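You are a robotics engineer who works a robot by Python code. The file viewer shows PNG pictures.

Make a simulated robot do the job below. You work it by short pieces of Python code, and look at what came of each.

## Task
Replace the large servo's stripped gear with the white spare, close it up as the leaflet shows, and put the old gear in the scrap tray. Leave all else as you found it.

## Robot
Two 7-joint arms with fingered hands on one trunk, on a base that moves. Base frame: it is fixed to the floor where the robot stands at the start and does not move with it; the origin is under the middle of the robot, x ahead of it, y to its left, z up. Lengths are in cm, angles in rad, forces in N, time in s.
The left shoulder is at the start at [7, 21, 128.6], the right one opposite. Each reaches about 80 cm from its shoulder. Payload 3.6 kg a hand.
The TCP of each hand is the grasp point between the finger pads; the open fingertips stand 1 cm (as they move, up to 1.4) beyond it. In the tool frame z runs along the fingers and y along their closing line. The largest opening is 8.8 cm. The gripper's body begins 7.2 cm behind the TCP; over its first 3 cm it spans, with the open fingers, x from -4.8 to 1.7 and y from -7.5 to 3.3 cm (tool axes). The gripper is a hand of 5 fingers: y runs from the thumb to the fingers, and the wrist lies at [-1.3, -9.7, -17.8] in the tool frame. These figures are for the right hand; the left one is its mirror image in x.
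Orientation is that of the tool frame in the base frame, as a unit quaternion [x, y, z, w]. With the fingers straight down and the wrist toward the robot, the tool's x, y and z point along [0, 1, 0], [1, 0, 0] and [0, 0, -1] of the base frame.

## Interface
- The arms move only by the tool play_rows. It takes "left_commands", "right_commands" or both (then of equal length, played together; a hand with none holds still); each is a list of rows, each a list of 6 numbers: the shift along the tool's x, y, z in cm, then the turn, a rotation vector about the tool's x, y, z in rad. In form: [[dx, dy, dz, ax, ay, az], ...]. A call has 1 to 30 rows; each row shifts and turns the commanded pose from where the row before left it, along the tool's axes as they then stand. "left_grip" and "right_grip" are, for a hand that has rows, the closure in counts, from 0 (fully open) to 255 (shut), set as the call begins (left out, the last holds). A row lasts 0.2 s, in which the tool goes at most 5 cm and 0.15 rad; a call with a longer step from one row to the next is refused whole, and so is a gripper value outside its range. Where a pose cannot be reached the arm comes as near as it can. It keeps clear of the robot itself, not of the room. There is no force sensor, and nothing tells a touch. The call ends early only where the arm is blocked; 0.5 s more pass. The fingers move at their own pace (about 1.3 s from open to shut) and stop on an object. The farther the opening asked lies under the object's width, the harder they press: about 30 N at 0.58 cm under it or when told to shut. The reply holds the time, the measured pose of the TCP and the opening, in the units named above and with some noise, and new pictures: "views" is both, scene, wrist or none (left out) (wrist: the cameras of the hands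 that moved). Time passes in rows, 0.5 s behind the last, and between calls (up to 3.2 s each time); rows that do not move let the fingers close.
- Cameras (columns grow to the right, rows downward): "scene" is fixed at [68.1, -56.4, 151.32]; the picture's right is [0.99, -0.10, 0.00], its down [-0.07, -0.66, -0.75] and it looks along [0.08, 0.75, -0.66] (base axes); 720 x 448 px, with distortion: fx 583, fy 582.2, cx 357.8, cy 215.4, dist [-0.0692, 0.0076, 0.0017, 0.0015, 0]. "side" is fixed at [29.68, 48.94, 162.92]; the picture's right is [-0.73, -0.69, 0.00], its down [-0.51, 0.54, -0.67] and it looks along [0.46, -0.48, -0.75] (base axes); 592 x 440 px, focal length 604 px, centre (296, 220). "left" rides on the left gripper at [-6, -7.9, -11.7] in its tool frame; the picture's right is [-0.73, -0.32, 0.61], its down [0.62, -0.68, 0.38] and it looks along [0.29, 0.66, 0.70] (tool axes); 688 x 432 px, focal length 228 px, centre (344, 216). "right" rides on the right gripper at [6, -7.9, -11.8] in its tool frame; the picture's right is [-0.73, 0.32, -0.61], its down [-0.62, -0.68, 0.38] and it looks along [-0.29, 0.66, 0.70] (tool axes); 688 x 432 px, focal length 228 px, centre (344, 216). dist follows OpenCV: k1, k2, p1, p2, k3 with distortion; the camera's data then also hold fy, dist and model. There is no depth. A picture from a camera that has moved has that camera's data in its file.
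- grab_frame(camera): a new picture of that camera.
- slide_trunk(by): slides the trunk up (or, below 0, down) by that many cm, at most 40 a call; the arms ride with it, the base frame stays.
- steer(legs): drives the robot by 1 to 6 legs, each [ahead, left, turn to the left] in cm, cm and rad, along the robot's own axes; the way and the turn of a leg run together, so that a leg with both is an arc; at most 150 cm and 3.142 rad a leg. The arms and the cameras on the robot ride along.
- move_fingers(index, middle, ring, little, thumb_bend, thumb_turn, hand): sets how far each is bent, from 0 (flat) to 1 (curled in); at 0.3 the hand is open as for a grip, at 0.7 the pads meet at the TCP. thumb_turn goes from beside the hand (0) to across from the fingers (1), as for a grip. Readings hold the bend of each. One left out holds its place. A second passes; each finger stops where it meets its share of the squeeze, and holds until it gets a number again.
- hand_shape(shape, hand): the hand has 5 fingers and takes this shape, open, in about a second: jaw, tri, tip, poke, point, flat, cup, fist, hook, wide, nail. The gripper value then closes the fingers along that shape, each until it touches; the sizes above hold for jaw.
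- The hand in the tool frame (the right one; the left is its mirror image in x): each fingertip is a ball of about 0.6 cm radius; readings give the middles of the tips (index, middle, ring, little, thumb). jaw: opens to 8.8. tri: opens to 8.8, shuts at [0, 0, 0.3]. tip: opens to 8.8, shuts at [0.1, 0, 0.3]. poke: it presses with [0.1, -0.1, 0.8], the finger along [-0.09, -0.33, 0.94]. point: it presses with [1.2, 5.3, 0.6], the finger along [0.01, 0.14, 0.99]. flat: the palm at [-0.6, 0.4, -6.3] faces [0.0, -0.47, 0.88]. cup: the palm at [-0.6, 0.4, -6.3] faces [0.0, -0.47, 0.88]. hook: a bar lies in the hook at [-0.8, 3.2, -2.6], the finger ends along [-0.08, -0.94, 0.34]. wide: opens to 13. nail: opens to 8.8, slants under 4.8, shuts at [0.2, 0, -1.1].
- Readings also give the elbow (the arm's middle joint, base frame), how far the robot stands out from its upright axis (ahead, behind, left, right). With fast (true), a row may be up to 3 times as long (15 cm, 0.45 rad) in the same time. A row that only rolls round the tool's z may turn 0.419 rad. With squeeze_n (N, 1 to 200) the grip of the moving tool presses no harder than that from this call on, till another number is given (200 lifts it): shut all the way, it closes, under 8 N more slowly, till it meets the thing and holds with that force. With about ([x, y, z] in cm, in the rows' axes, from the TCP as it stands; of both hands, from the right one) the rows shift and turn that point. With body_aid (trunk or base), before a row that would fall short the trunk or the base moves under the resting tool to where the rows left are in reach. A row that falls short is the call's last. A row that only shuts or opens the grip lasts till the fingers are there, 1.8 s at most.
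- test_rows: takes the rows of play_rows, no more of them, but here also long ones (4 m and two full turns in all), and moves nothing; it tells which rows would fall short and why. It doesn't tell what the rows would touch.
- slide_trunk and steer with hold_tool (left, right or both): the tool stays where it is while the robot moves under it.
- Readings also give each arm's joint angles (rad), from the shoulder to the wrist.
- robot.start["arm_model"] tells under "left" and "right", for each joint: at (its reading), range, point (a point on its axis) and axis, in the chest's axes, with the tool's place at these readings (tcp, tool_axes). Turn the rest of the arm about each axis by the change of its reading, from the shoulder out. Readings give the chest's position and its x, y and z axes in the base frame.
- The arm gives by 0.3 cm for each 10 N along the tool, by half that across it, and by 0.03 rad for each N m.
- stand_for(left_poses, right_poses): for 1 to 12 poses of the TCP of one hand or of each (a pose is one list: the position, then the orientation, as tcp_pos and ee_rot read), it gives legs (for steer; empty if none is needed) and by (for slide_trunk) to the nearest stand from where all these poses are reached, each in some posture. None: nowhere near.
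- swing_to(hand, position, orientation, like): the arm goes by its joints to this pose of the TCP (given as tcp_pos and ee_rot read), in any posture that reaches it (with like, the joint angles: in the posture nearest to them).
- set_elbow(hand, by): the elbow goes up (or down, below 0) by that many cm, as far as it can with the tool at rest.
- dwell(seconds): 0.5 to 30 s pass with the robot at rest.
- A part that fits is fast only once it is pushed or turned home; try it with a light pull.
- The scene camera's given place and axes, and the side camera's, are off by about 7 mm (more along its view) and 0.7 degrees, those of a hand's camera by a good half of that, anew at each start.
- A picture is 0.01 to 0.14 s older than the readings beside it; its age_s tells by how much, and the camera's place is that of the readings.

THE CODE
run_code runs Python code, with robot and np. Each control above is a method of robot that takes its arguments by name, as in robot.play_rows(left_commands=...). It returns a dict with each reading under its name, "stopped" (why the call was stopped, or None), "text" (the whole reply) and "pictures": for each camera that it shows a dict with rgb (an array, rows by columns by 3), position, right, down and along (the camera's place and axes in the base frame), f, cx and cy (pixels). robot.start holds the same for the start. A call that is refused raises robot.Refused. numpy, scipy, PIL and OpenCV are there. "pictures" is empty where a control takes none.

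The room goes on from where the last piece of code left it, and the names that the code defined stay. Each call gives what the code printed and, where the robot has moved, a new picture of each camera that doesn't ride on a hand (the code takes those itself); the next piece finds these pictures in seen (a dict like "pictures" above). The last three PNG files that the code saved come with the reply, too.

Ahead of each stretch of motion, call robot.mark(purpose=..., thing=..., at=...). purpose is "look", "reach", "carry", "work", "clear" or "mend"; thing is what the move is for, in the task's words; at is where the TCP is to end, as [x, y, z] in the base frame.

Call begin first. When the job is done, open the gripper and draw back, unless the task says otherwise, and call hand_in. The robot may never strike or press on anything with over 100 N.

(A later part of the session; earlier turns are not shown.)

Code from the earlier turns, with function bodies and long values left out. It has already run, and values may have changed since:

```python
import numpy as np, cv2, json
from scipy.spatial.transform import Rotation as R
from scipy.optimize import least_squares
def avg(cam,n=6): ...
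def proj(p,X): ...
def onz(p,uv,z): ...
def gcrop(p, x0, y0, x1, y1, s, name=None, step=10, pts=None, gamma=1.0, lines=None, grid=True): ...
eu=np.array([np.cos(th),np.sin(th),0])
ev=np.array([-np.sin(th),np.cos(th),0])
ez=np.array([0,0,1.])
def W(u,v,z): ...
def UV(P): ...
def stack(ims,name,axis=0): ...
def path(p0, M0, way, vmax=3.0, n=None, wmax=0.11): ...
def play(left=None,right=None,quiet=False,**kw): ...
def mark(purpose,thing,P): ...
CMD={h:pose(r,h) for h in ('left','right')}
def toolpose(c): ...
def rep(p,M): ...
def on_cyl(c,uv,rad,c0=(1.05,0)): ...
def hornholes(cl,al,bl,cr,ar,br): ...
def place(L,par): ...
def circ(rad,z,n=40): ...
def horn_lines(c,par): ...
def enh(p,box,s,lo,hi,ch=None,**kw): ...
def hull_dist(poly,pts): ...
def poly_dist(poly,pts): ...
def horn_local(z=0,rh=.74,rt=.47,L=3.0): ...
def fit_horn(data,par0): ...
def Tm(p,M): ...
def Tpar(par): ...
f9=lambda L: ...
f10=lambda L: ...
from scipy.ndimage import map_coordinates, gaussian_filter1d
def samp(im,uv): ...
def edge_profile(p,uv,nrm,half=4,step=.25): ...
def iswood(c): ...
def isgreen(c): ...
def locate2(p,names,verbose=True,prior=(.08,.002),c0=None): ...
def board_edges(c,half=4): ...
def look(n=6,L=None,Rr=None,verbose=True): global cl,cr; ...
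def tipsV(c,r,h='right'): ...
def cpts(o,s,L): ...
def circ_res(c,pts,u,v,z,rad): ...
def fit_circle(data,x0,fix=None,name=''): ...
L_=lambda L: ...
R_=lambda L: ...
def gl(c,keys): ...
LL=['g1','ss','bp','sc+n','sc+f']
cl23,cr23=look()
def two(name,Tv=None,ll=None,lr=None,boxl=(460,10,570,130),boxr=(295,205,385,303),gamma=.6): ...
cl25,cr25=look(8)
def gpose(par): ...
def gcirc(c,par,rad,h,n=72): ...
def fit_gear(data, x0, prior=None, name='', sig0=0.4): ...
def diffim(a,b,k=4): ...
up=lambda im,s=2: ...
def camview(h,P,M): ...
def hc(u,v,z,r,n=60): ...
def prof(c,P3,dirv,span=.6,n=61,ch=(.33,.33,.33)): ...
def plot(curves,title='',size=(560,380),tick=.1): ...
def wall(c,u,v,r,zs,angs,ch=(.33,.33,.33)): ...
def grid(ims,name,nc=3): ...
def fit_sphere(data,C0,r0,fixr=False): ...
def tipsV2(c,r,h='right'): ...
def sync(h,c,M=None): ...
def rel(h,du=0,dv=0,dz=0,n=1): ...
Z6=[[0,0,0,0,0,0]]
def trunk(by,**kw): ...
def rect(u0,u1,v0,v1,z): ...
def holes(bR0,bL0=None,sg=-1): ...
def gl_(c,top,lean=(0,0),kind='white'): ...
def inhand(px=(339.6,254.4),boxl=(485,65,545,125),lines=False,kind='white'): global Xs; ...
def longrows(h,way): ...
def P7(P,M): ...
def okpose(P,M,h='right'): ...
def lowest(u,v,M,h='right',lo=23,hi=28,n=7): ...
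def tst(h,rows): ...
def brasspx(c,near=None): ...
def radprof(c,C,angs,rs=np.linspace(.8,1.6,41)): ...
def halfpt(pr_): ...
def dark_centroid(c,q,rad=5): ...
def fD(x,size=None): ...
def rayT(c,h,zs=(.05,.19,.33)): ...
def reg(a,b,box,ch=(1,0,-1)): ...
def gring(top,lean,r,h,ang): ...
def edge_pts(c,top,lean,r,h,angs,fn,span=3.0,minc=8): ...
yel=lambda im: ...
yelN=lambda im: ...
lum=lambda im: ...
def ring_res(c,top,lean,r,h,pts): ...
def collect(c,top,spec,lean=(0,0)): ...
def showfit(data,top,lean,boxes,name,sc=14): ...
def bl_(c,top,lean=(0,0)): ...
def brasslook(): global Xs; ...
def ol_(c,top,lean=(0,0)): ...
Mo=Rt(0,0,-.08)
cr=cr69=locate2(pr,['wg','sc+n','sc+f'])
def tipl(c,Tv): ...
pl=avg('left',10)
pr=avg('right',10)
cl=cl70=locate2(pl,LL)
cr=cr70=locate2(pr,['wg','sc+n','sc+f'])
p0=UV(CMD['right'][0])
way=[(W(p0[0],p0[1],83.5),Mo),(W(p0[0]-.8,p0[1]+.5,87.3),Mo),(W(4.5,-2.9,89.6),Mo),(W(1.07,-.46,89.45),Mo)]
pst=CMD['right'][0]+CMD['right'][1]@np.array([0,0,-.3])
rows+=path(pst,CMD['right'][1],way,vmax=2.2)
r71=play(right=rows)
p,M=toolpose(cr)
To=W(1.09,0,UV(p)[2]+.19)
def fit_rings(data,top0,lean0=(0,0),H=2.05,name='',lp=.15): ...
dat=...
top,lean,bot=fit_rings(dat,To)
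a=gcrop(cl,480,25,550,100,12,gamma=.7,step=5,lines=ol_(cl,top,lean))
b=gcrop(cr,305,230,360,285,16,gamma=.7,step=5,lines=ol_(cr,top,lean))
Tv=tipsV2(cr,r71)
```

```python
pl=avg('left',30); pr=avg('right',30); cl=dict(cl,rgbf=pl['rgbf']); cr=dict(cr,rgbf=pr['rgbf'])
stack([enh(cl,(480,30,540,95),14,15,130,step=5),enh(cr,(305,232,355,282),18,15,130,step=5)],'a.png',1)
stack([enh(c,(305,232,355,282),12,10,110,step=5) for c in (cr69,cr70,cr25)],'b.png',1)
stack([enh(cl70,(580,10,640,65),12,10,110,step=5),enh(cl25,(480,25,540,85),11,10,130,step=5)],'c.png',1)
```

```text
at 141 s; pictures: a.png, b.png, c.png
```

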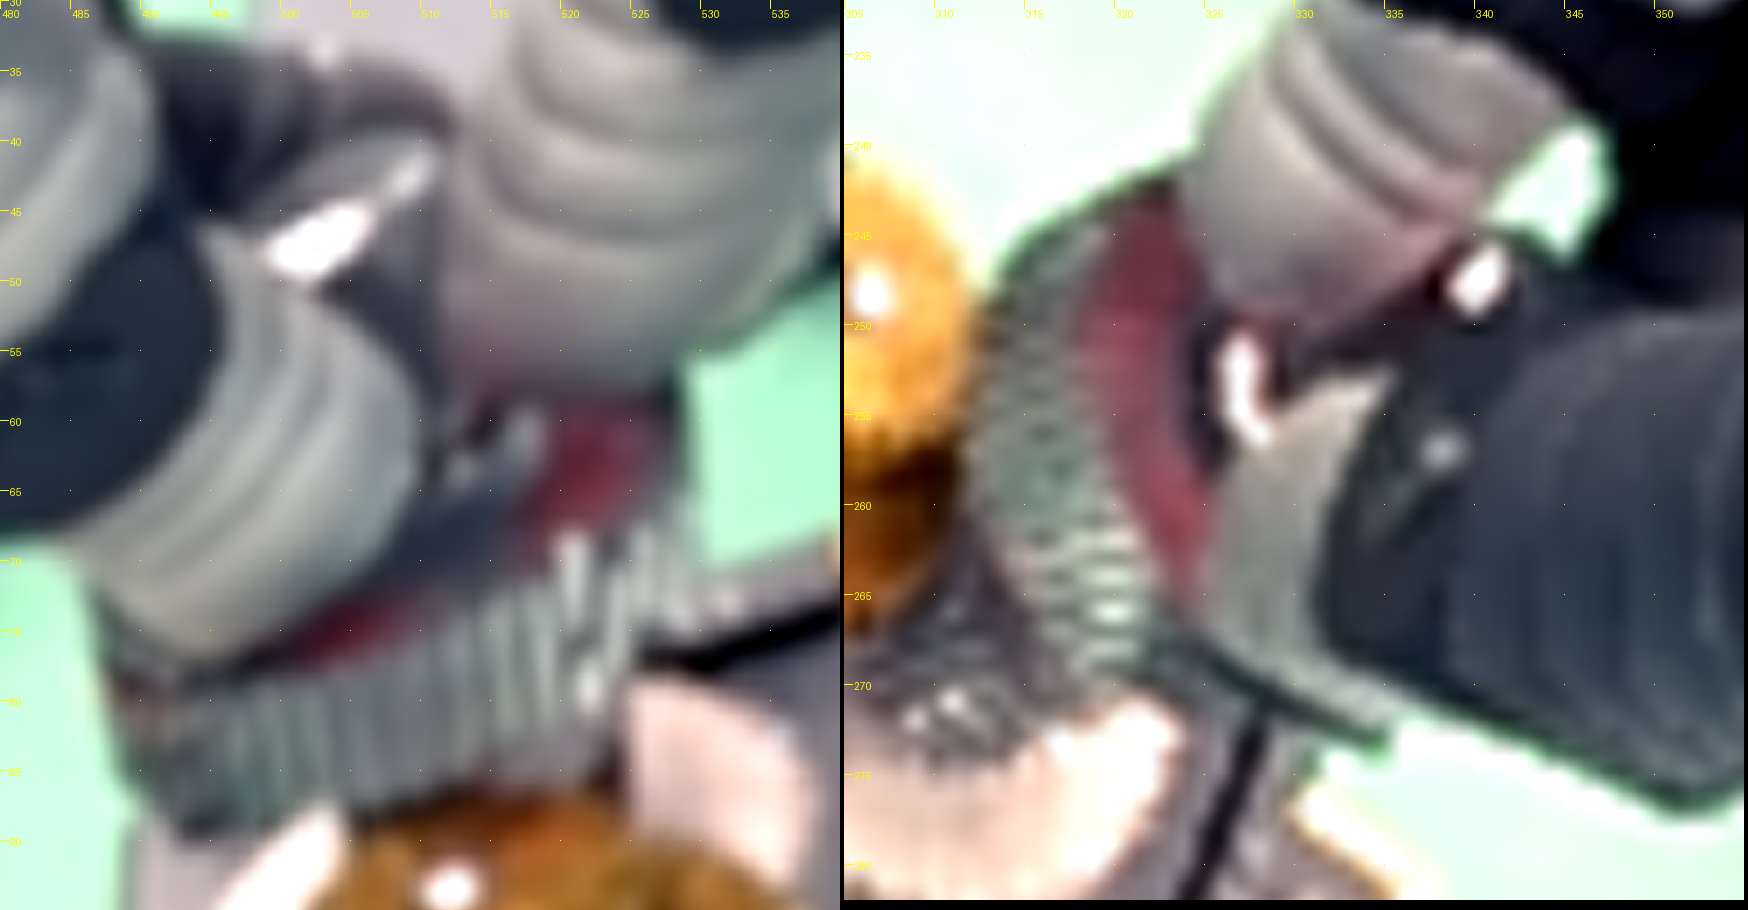

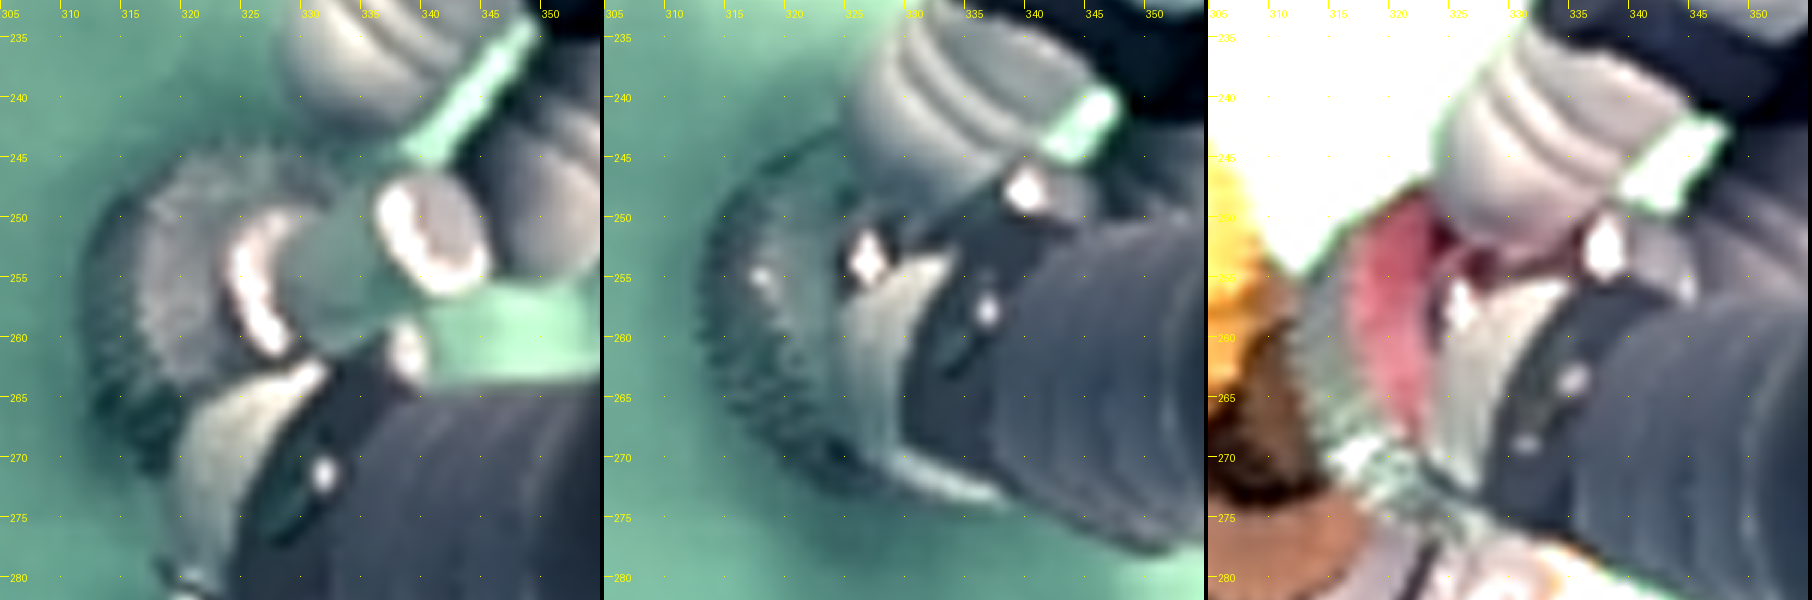

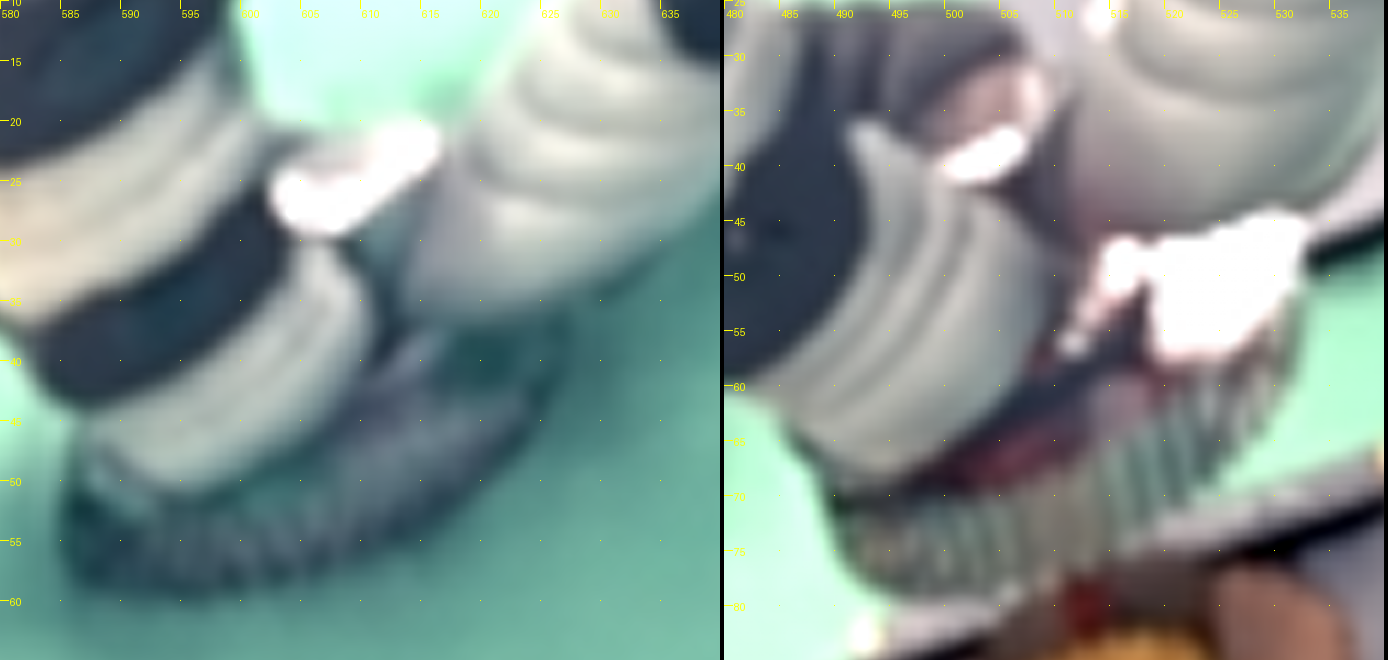

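```python
def stripe_dir(c,q,rad=3.0,hp=1.6):
    g=np.log(c['rgbf'].mean(-1)+8).astype(np.float32); g=g-cv2.GaussianBlur(g,(0,0),hp)
    best=[]
    for a_ in np.radians(np.arange(-90,90,1.)):
        t=np.array([np.cos(a_),np.sin(a_)]); n=np.array([-t[1],t[0]]); S,Tt_=np.meshgrid(np.arange(-rad[1],rad[1]+.01,.33),np.arange(-rad[0],rad[0]+.01,.5))
        v=map_coordinates(g,[q[1]+S*n[1]+Tt_*t[1],q[0]+S*n[0]+Tt_*t[0]],order=3); v=v-v.mean(1,keepdims=True)
        best.append((v.mean(0)**2).mean()/(v**2).mean())
    i=int(np.argmax(best)); return i-90,round(best[i],2)
def axis_dir(c,q,lean,z):
    P_=onz(c,q,z); a=lean[0]*eu+lean[1]*ev+ez; d=proj(c,P_+.1*a)[0]-proj(c,P_)[0]; an=np.degrees(np.arctan2(d[1],d[0])); return round((an+90)%180-90,1)
for nm,c,qs,z in [('L71',cl,[(499,84),(503,83),(515,77.5),(519,75)],87.8),('R71',cr,[(319,264.5),(317,260),(315.3,256),(315.5,251)],87.8),('R70',cr70,[(316.5,265),(318.5,268),(315,260)],80.25),('R69',cr69,[(315.5,265),(314,260)],80.25),('L25',cl25,[(497,75.5),(503,75),(517,68),(522,65)],88),('R25',cr25,[(315,265),(319,272)],88)]:
    for q in qs: print(nm,q,stripe_dir(c,q,(2.5,3.5) if nm[0]=='L' else (2.0,3.0)),'upright',axis_dir(c,q,(0,0),z),'u+10',axis_dir(c,q,(.176,0),z),'v+10',axis_dir(c,q,(0,.176),z))
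stack([enh(cr,(308,245,328,273),28,30,130,step=5),enh(cr70,(308,245,328,273),28,15,60,step=5),enh(cr69,(308,245,328,273),28,15,70,step=5)],'a.png',1)
```

```text
L71 (499, 84) (83, np.float32(0.84)) upright 80.5 u+10 81.9 v+10 64.4
L71 (503, 83) (82, np.float32(0.73)) upright 81.4 u+10 82.6 v+10 65.1
L71 (515, 77.5) (84, np.float32(0.87)) upright 84.1 u+10 84.8 v+10 67.6
L71 (519, 75) (-61, np.float32(0.6)) upright 85.0 u+10 85.5 v+10 68.4
R71 (319, 264.5) (-16, np.float32(0.46)) upright -27.8 u+10 -15.9 v+10 -35.0
R71 (317, 260) (-19, np.float32(0.7)) upright -29.0 u+10 -16.9 v+10 -35.8
R71 (315.3, 256) (66, np.float32(0.59)) upright -30.1 u+10 -17.7 v+10 -36.5
R71 (315.5, 251) (-64, np.float32(0.82)) upright -31.2 u+10 -18.7 v+10 -37.2
R70 (316.5, 265) (-19, np.float32(0.43)) upright -28.1 u+10 -16.0 v+10 -35.2
R70 (318.5, 268) (44, np.float32(0.55)) upright -27.2 u+10 -15.3 v+10 -34.6
R70 (315, 260) (82, np.float32(0.77)) upright -29.4 u+10 -17.1 v+10 -36.1
R69 (315.5, 265) (32, np.float32(0.73)) upright -28.1 u+10 -15.9 v+10 -35.2
R69 (314, 260) (76, np.float32(0.58)) upright -29.4 u+10 -17.0 v+10 -36.1
L25 (497, 75.5) (4, np.float32(0.82)) upright 80.4 u+10 81.8 v+10 64.8
L25 (503, 75) (-14, np.float32(0.79)) upright 81.7 u+10 82.8 v+10 65.8
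L25 (517, 68) (78, np.float32(0.97)) upright 84.7 u+10 85.3 v+10 68.6
L25 (522, 65) (-63, np.float32(0.66)) upright 85.8 u+10 86.1 v+10 69.6
R25 (315, 265) (62, np.float32(0.68)) upright -23.7 u+10 -11.2 v+10 -32.2
R25 (319, 272) (-33, np.float32(0.73)) upright -21.3 u+10 -9.4 v+10 -30.6
at 141 s; pictures: a.png
```

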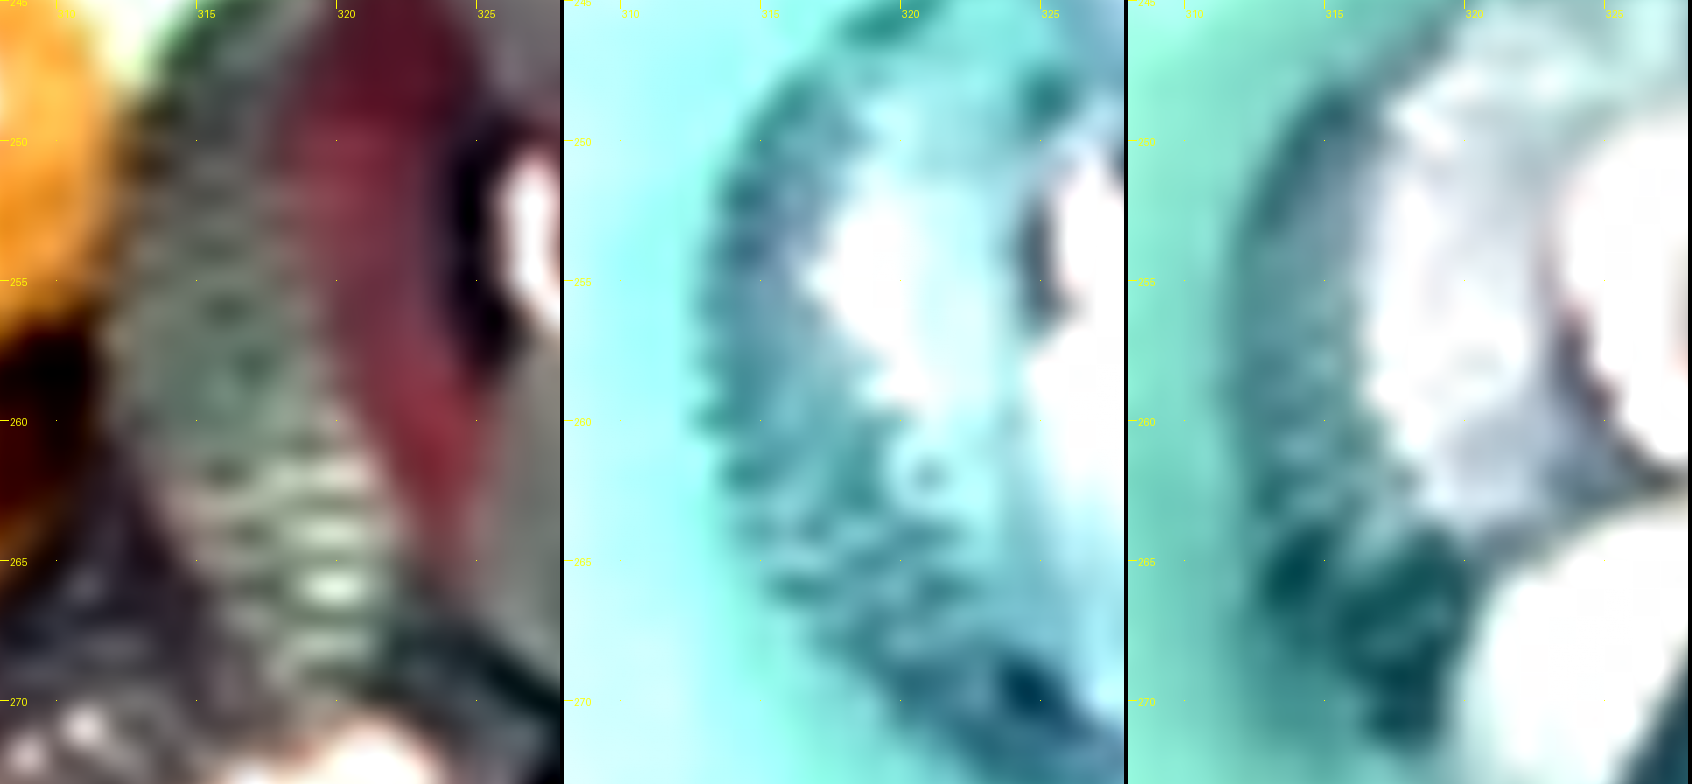

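```python
top,lean,bot=fit_rings(dat,To,lean0=(.16,0),lp=.03)
def regear(top,lean,H,bot_t,c,h='right',frac=1.):
    p,M=toolpose(c); a=lean[0]*eu+lean[1]*ev+ez; a/=np.linalg.norm(a); B=top-H*a
    k=np.cross(a,ez); Q=R.from_rotvec(frac*k/np.linalg.norm(k)*np.arcsin(np.linalg.norm(k))).as_matrix() if frac else np.eye(3)
    return (p,M),(bot_t+Q@(p-B),Q@M)
(p,M),(pt,Mt)=regear(top,lean,2.05,W(1.09,0,87.42),cr)
print(rep(p,M),rep(pt,Mt))
CMD['right']=(p,M); rows=path(p,M,[(pt,Mt)],n=3); print(tst('right',rows))
r72=play(right=rows)
cl72,cr72=look(24,Rr=['wl','wg','sc+n','sc+f'])
p2,M2=toolpose(cr); topP=p2+M2@M.T@(top-p); aP=M2@M.T@(lean[0]*eu+lean[1]*ev+ez); leanP=np.array([aP@eu,aP@ev])/aP[2]; print('predicted',UV(topP).round(3),np.degrees(leanP).round(1),UV(gring(topP,leanP,0,2.05,0)[0]).round(3))
To=W(1.09,0,UV(topP)[2])
stack([enh(cl,(480,30,545,95),13,15,150,step=5,lines=ol_(cl,To)),enh(cr,(305,232,355,282),17,15,150,step=5,lines=ol_(cr,To))],'a.png',1)
stack([enh(cl,(480,30,545,95),13,15,150,step=5),enh(cr,(305,232,355,282),17,15,150,step=5)],'b.png',1)
```

```text
top [ 1.257  0.266 89.468] lean deg [10.6  0.7] +- [1.7 1. ] bottom [ 0.882  0.241 87.453] +- [0.038 0.021] rms 1.09
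uvz [ 1.119 -0.336 89.414] rot [-0.0839 -0.0015 -0.0031] uvz [ 0.965 -0.601 89.385] rot [-0.0954 -0.1851 -0.0108]
every row is in reach
t 142.0 trunk [20.15, -3.84, 120.89]
left uvz [-12.44   9.56  88.65] err [ 0.08  0.08 -0.08] rot err [-0.002 -0.004  0.001] w 2.99 tips [[-0.73, 2.03, 0.4], [0.73, 2.01, 0.3], [-0.01, -2.23, 0.18]] q [ 1.49  0.78 -1.92  1.36  1.92 -0.56 -0.51]
right uvz [ 0.87 -0.65 89.44] err [-0.09 -0.05  0.06] rot err [ 0.007  0.007 -0.002] w 0.04 tips [[0.79, 0.79, 0.39], [-0.81, 0.56, 0.28], [-0.07, -0.51, 0.27]] q [ 1.62 -0.05 -2.1   1.63 -2.29  1.37 -1.27]
loc left d [-0.006  0.118 -0.044  0.002 -0.002 -0.002] edges 80 rms 0.2 {'g1': [-0.0, -0.0], 'ss': [0.1, 0.2], 'bp': [-0.0, 0.4], 'sc+n': [1.2, -0.2], 'sc+f': [0.2, -0.3]}
   tool uvz [-12.396   9.619  88.632] rot [ 0.0009 -0.0029  0.8702]
loc right d [ 0.117 -0.1    0.079  0.    -0.002 -0.001] edges 63 rms 0.34 {'sc+n': [-0.5, -0.4], 'sc+f': [-0.2, -0.2]}
   tool uvz [ 0.893 -0.645 89.404] rot [-0.0914 -0.1804 -0.011 ]
predicted [ 1.018 -0.044 89.486] [0.3 0.2] [ 1.008 -0.052 87.436]
at 142 s; pictures: scene, side, a.png, b.png
```

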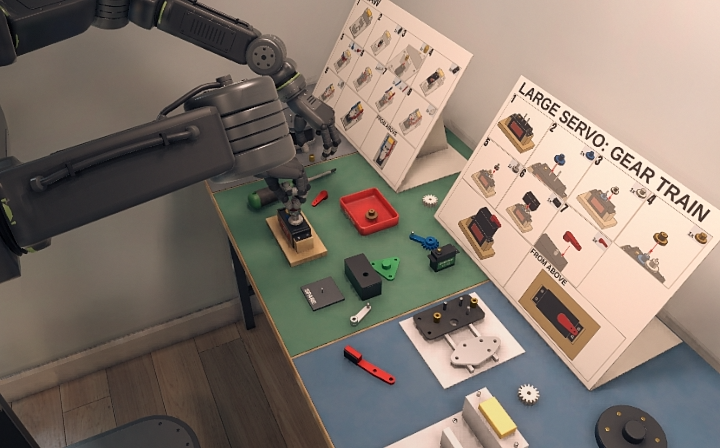

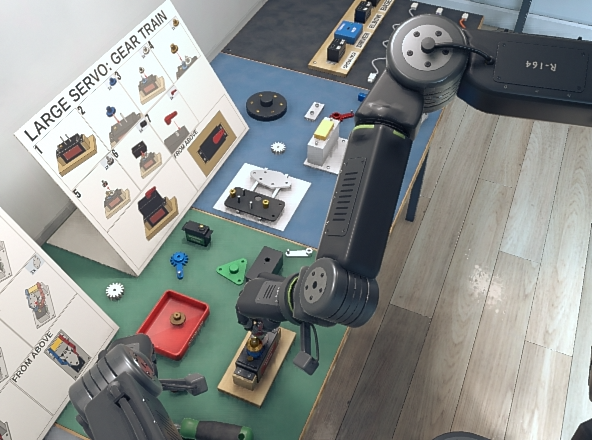

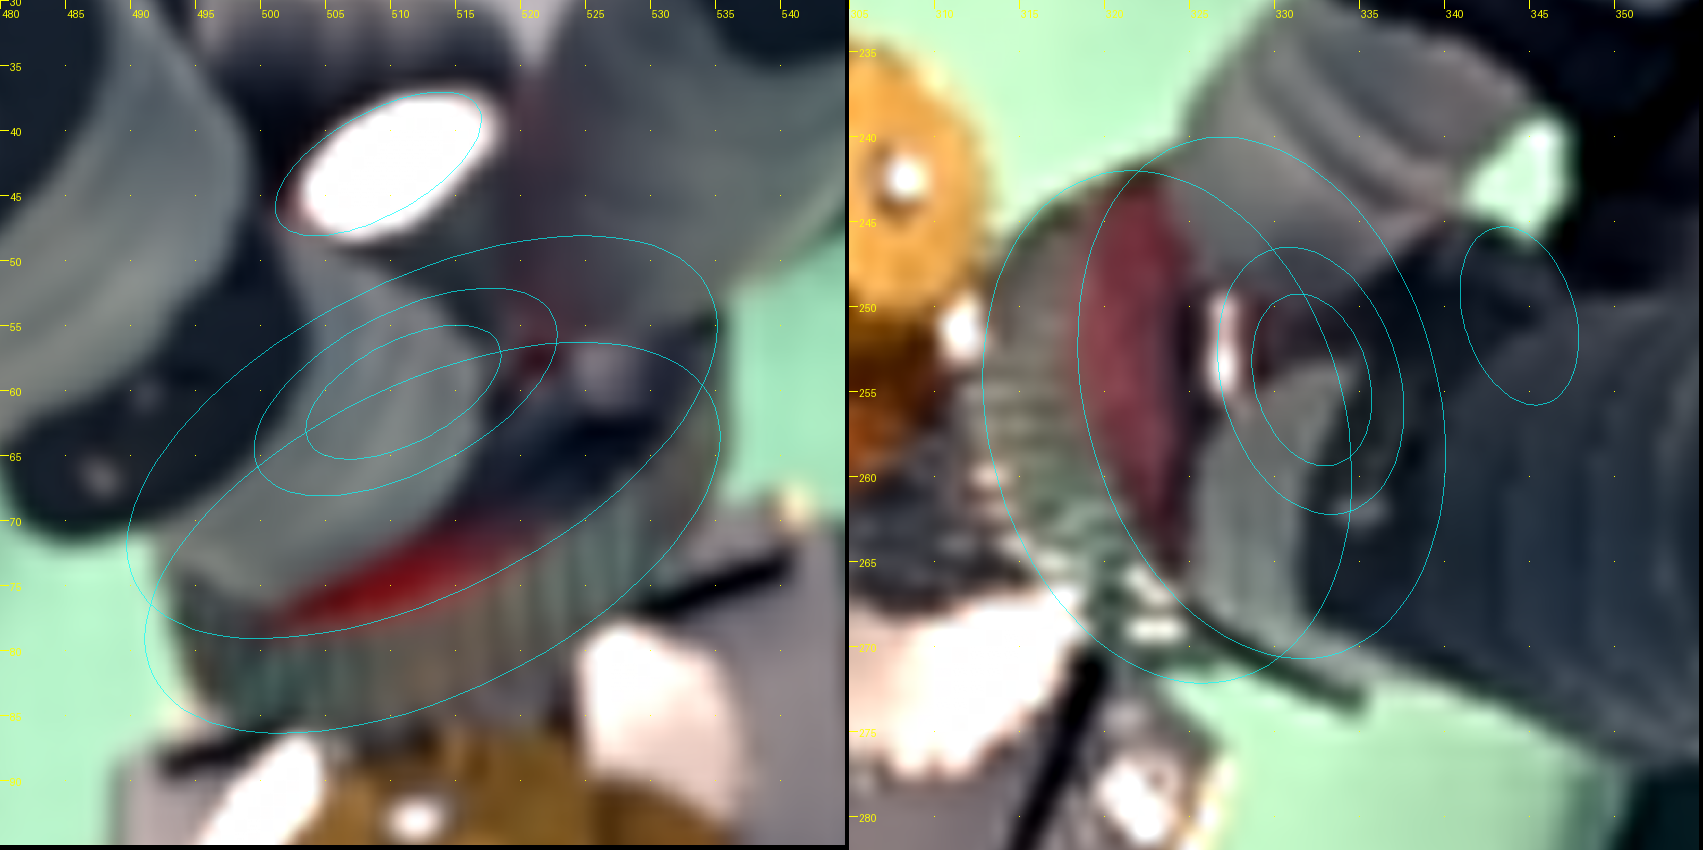

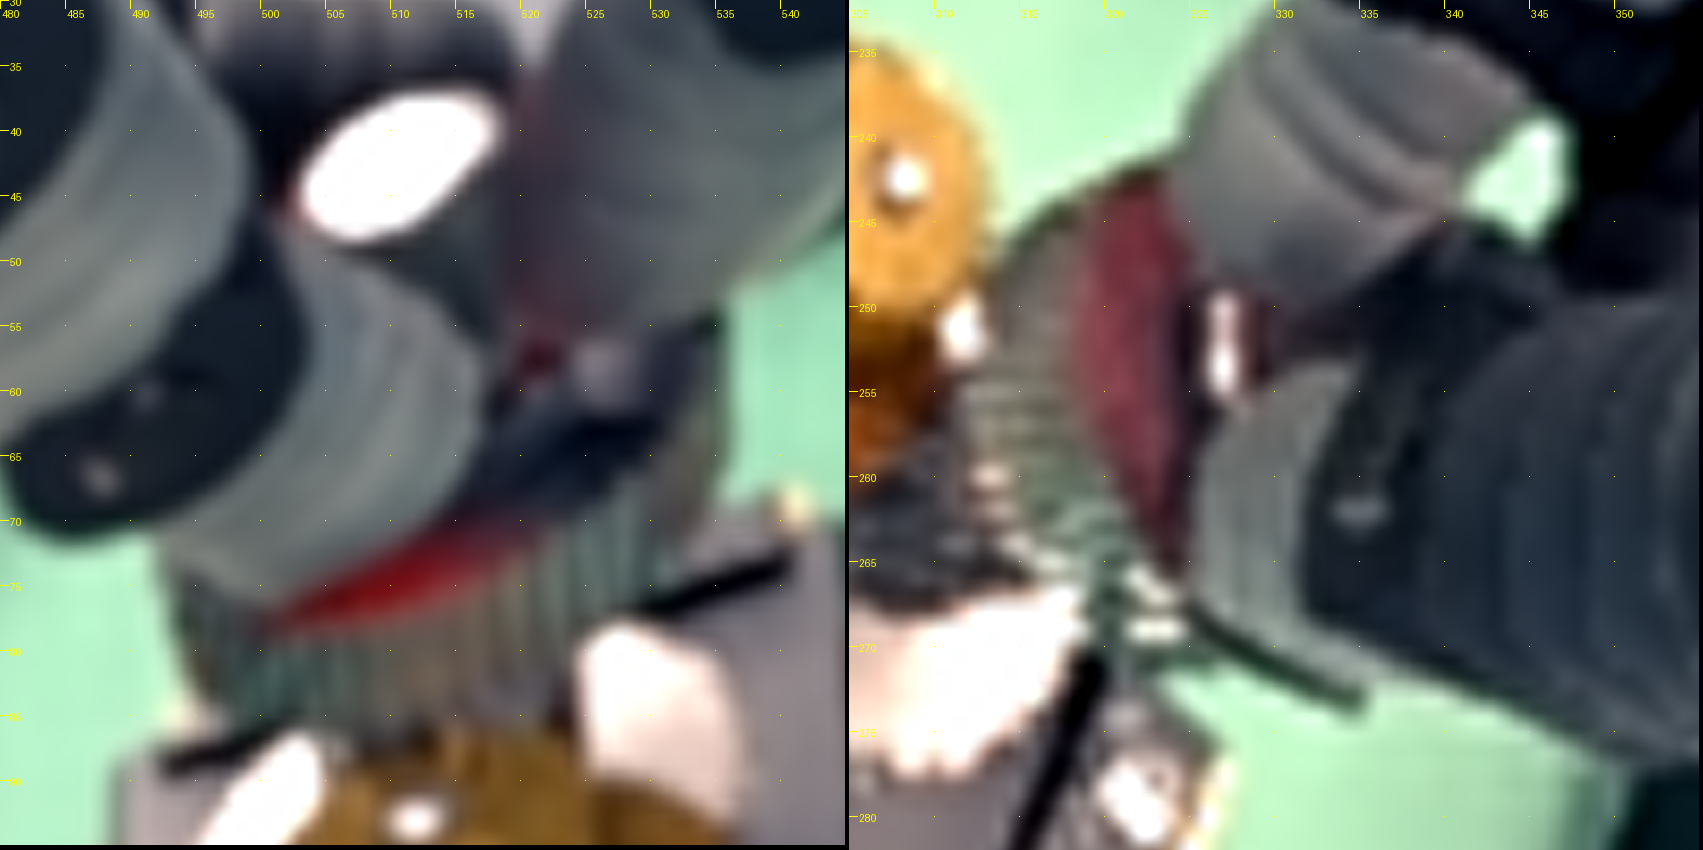

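```python
IH=(M2.T@(topP-p2),M2.T@(leanP[0]*eu+leanP[1]*ev+ez))
def outlook():
    global topP,leanP
    look(20,Rr=['wg','sc+n','sc+f'])
    p2,M2=toolpose(cr); topP=p2+M2@IH[0]; aP=M2@IH[1]; leanP=np.array([aP@eu,aP@ev])/aP[2]; print('predicted',UV(topP).round(3),np.degrees(leanP).round(1),UV(gring(topP,leanP,0,2.05,0)[0]).round(3))
    To=W(1.09,0,UV(topP)[2]); q=proj(cl,To)[0]
    stack([enh(cl,(480,q[1]-13,545,q[1]+52),13,15,150,step=5,lines=ol_(cl,To)),enh(cr,(305,232,355,282),17,15,150,step=5,lines=ol_(cr,To))],'a.png',1)
    return cl,cr
r73=play(right=rel('right',.06,.04,-.1)+rel('right',.04,.03,-.08))
cl73,cr73=outlook()
print(reg(cr72,cr73,(314,244,326,262),(1,-1,0)))
```

```text
t 143.2 trunk [20.15, -3.86, 120.84]
left uvz [-12.45   9.57  88.66] err [ 0.07  0.08 -0.07] rot err [-0.002 -0.004 -0.001] w 2.99 tips [[-0.73, 2.03, 0.4], [0.73, 2.01, 0.3], [-0.01, -2.23, 0.18]] q [ 1.49  0.78 -1.92  1.37  1.92 -0.56 -0.51]
right uvz [ 1.   -0.59 89.25] err [-0.06 -0.06  0.05] rot err [0.003 0.008 0.002] w 0.04 tips [[0.79, 0.79, 0.39], [-0.81, 0.56, 0.28], [-0.07, -0.51, 0.27]] q [ 1.58 -0.02 -2.05  1.63 -2.33  1.4  -1.31]
loc left d [ 0.002  0.108 -0.038  0.001 -0.002 -0.002] edges 80 rms 0.18 {'g1': [-0.0, -0.0], 'ss': [0.2, 0.1], 'bp': [0.0, 0.5], 'sc+n': [0.9, -0.1], 'sc+f': [0.2, -0.1]}
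   tool uvz [-12.383   9.623  88.641] rot [ 0.0004 -0.0031  0.8707]
loc right d [ 0.058 -0.046  0.057  0.001 -0.002 -0.001] edges 63 rms 0.22 {'sc+n': [-1.0, -0.8], 'sc+f': [-0.5, -0.2]}
   tool uvz [ 1.022 -0.564 89.249] rot [-0.0909 -0.1791 -0.0123]
predicted [ 1.147  0.038 89.33 ] [0.3 0.3] [ 1.134  0.028 87.28 ]
[0.02 0.13]
at 143 s; pictures: scene, side, a.png
```

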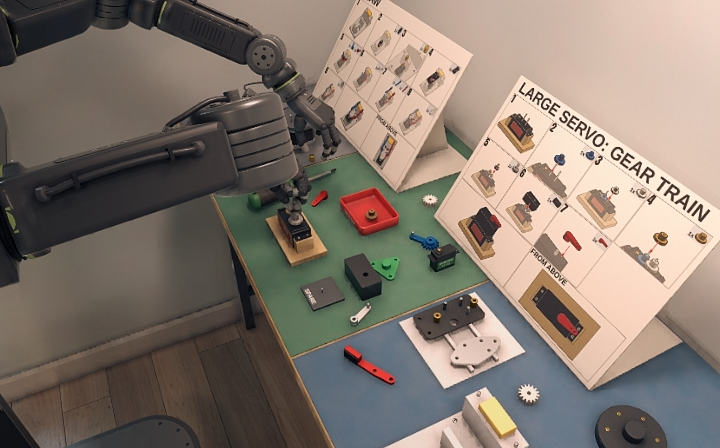

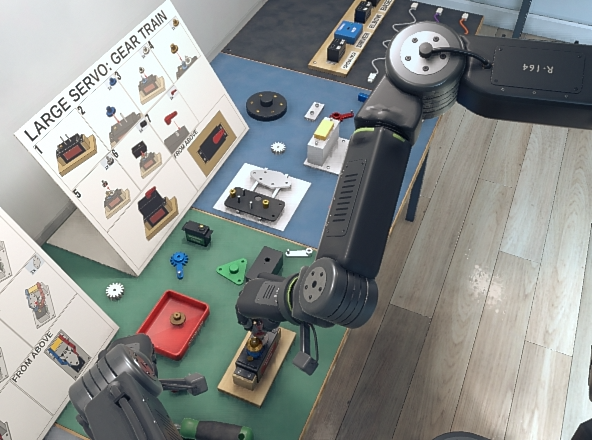

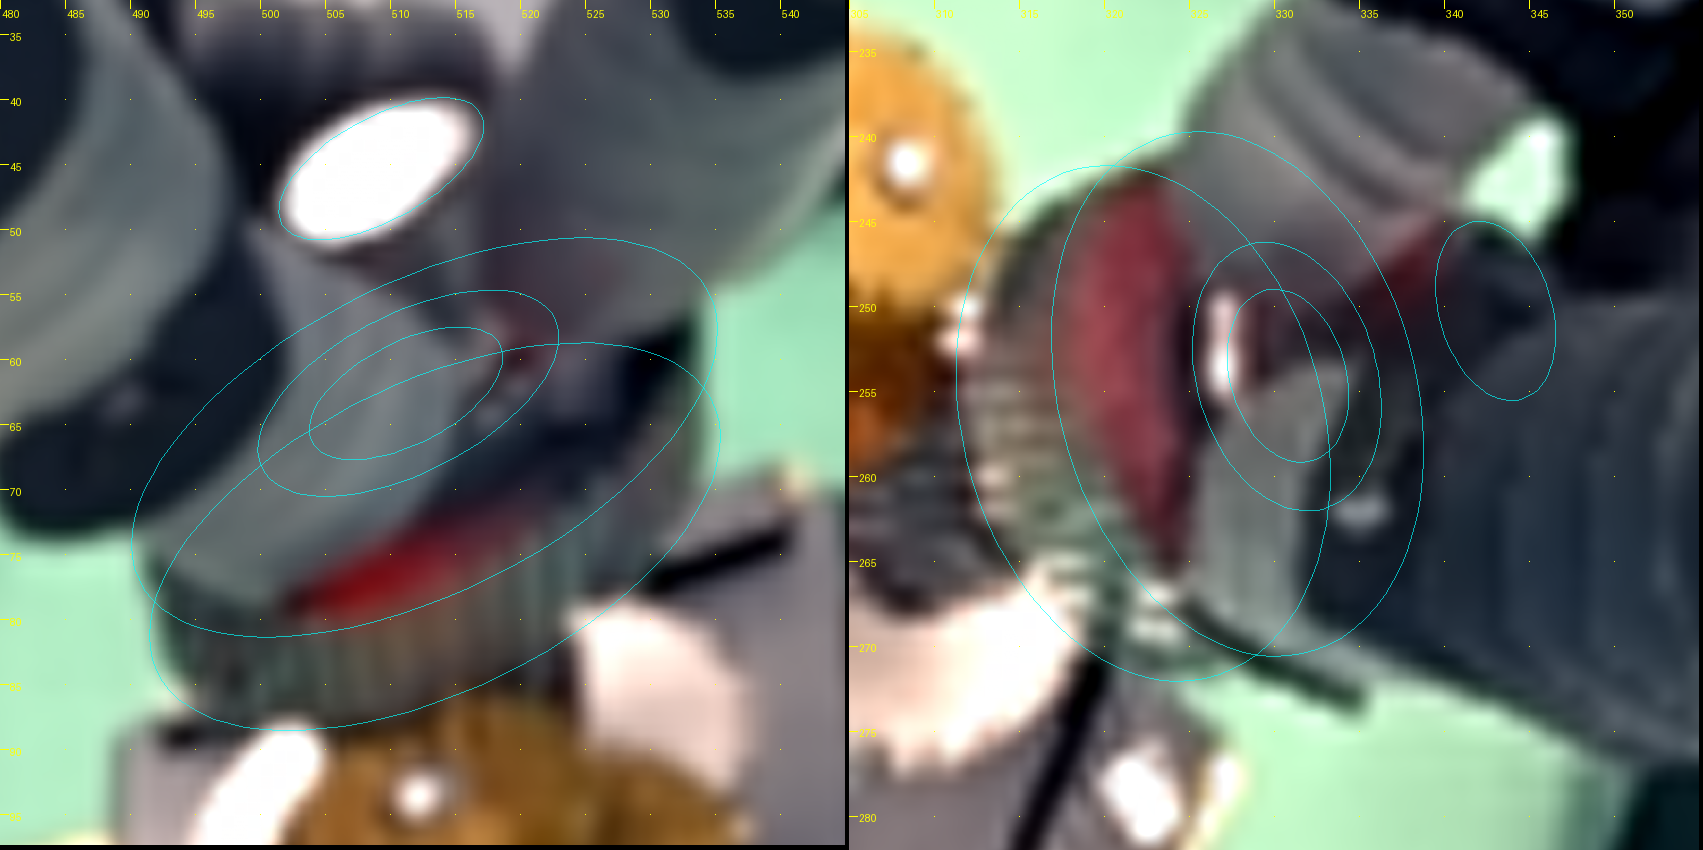

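```python
r74=trunk(-.5)
cl74,cr74=outlook()
print(reg(cr73,cr74,(314,244,326,262),(1,-1,0)),reg(cr73,cr74,(324,247,330,257),(.33,.33,.33)))
```

```text
t 144.2 trunk [20.1, -3.94, 120.67]
left uvz [-12.59   9.41  88.05] err [-0.07 -0.07 -0.18] rot err [-0.003 -0.002  0.001] w 2.99 tips [[-0.73, 2.03, 0.4], [0.73, 2.01, 0.3], [-0.01, -2.23, 0.18]] q [ 1.48  0.78 -1.91  1.36  1.92 -0.56 -0.51]
right uvz [ 1.15 -0.67 88.52] err [ 0.09 -0.14 -0.18] rot err [0.008 0.004 0.   ] w 0.04 tips [[0.79, 0.79, 0.39], [-0.73, 0.42, 0.35], [0.0, -0.36, 0.21]] q [ 1.56 -0.02 -2.05  1.62 -2.35  1.4  -1.31]
loc left d [-0.035 -0.016  0.028  0.     0.    -0.   ] edges 80 rms 0.19 {'g1': [-0.0, 0.0], 'ss': [-0.3, 0.0], 'bp': [0.1, 0.6], 'sc+n': [0.7, -0.0], 'sc+f': [0.2, -0.1]}
   tool uvz [-12.439   9.577  88.128] rot [-0.0007 -0.0033  0.8702]
loc right d [-0.027 -0.061  0.003  0.001 -0.     0.   ] edges 62 rms 0.22 {'sc+n': [-1.0, -0.7], 'sc+f': [-0.9, -0.7]}
   tool uvz [ 1.043 -0.577 88.661] rot [-0.0911 -0.179  -0.0125]
predicted [ 1.168  0.024 88.743] [0.3 0.3] [ 1.155  0.015 86.693]
[ 0.1  -0.84] [ 0. -0.]
at 144 s; pictures: scene, side, a.png
```

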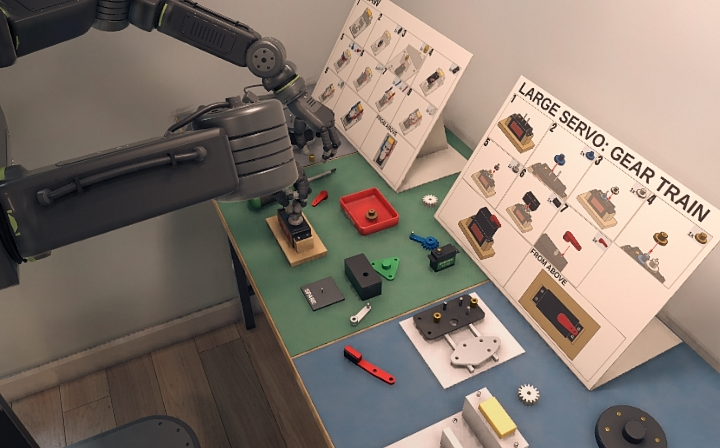

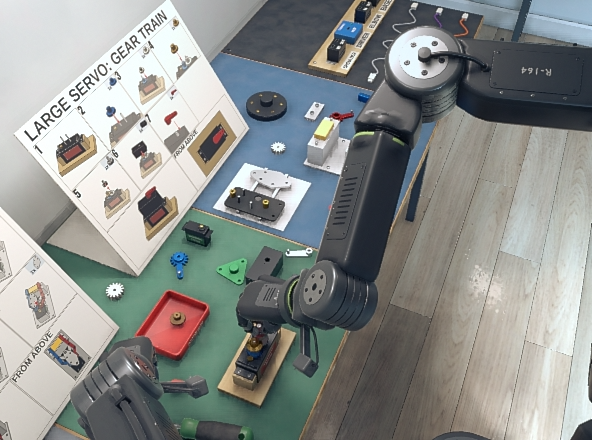

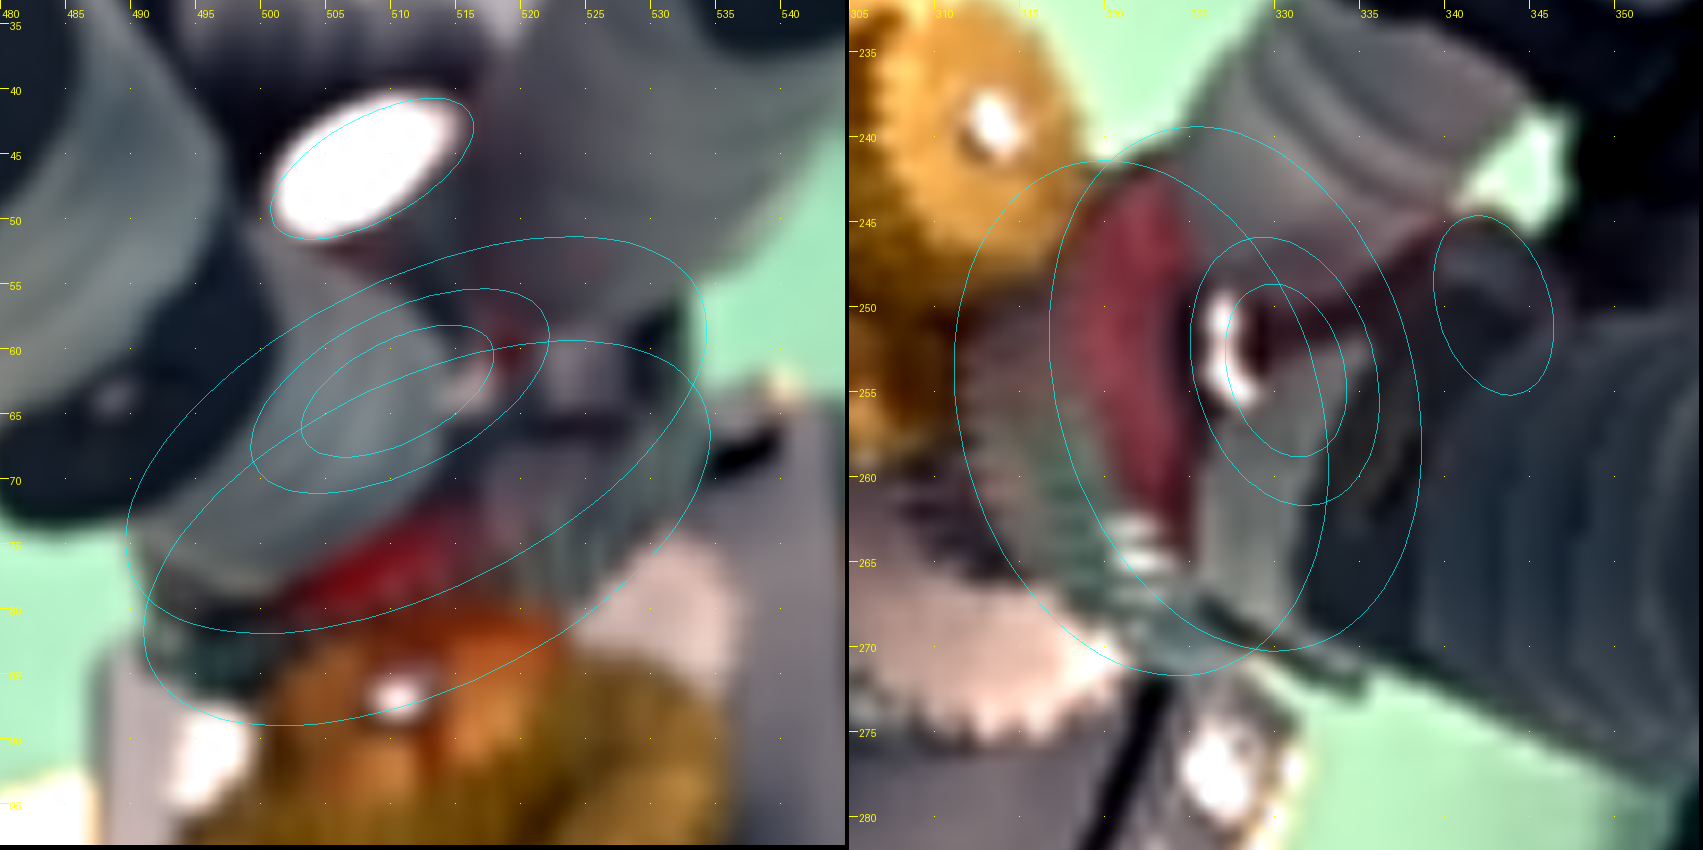

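```python
r75=trunk(-.2)
look(20,Rr=['wg','sc+n','sc+f']); cl75,cr75=cl,cr
To=W(1.09,0,88.58); q=proj(cl,To)[0]
stack([enh(cl,(480,q[1]-13,545,q[1]+52),13,15,150,step=5,lines=ol_(cl,To)),enh(cr,(305,232,355,282),17,15,150,step=5,lines=ol_(cr,To))],'a.png',1)
q=proj(cl23,To)[0]; q2=proj(cr23,To)[0]
stack([enh(cl23,(480,q[1]-13,545,q[1]+52),13,15,220,step=5,lines=ol_(cl23,To)),enh(cr23,(q2[0]-38,q2[1]-18,q2[0]+12,q2[1]+32),17,15,170,step=5,lines=ol_(cr23,To))],'b.png',1)
```

```text
t 145.0 trunk [20.18, -3.93, 120.44]
left uvz [-12.53   9.36  87.94] err [-0.   -0.13 -0.09] rot err [-0.003 -0.002  0.001] w 2.99 tips [[-0.73, 2.03, 0.4], [0.73, 2.01, 0.3], [-0.01, -2.23, 0.18]] q [ 1.49  0.78 -1.92  1.36  1.92 -0.56 -0.51]
right uvz [ 1.03 -0.64 88.52] err [-0.04 -0.11  0.02] rot err [ 0.003  0.005 -0.004] w 0.04 tips [[0.79, 0.79, 0.39], [-0.73, 0.42, 0.35], [0.0, -0.36, 0.21]] q [ 1.55 -0.02 -2.04  1.62 -2.35  1.41 -1.32]
loc left d [-0.026 -0.04   0.032  0.001 -0.001 -0.   ] edges 79 rms 0.19 {'g1': [0.0, 0.0], 'ss': [-0.3, 0.4], 'bp': [0.1, 0.2], 'sc+n': [1.1, -0.1], 'sc+f': [0.0, -0.1]}
   tool uvz [-12.36    9.63   87.993] rot [ 0.0006 -0.0044  0.8701]
loc right d [ 0.059 -0.088 -0.088  0.001 -0.001  0.001] edges 62 rms 0.21 {'sc+n': [-0.7, -0.8], 'sc+f': [-0.7, -0.4]}
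   tool uvz [ 1.086 -0.557 88.489] rot [-0.0925 -0.1802 -0.0123]
at 145 s; pictures: scene, side, a.png, b.png
```

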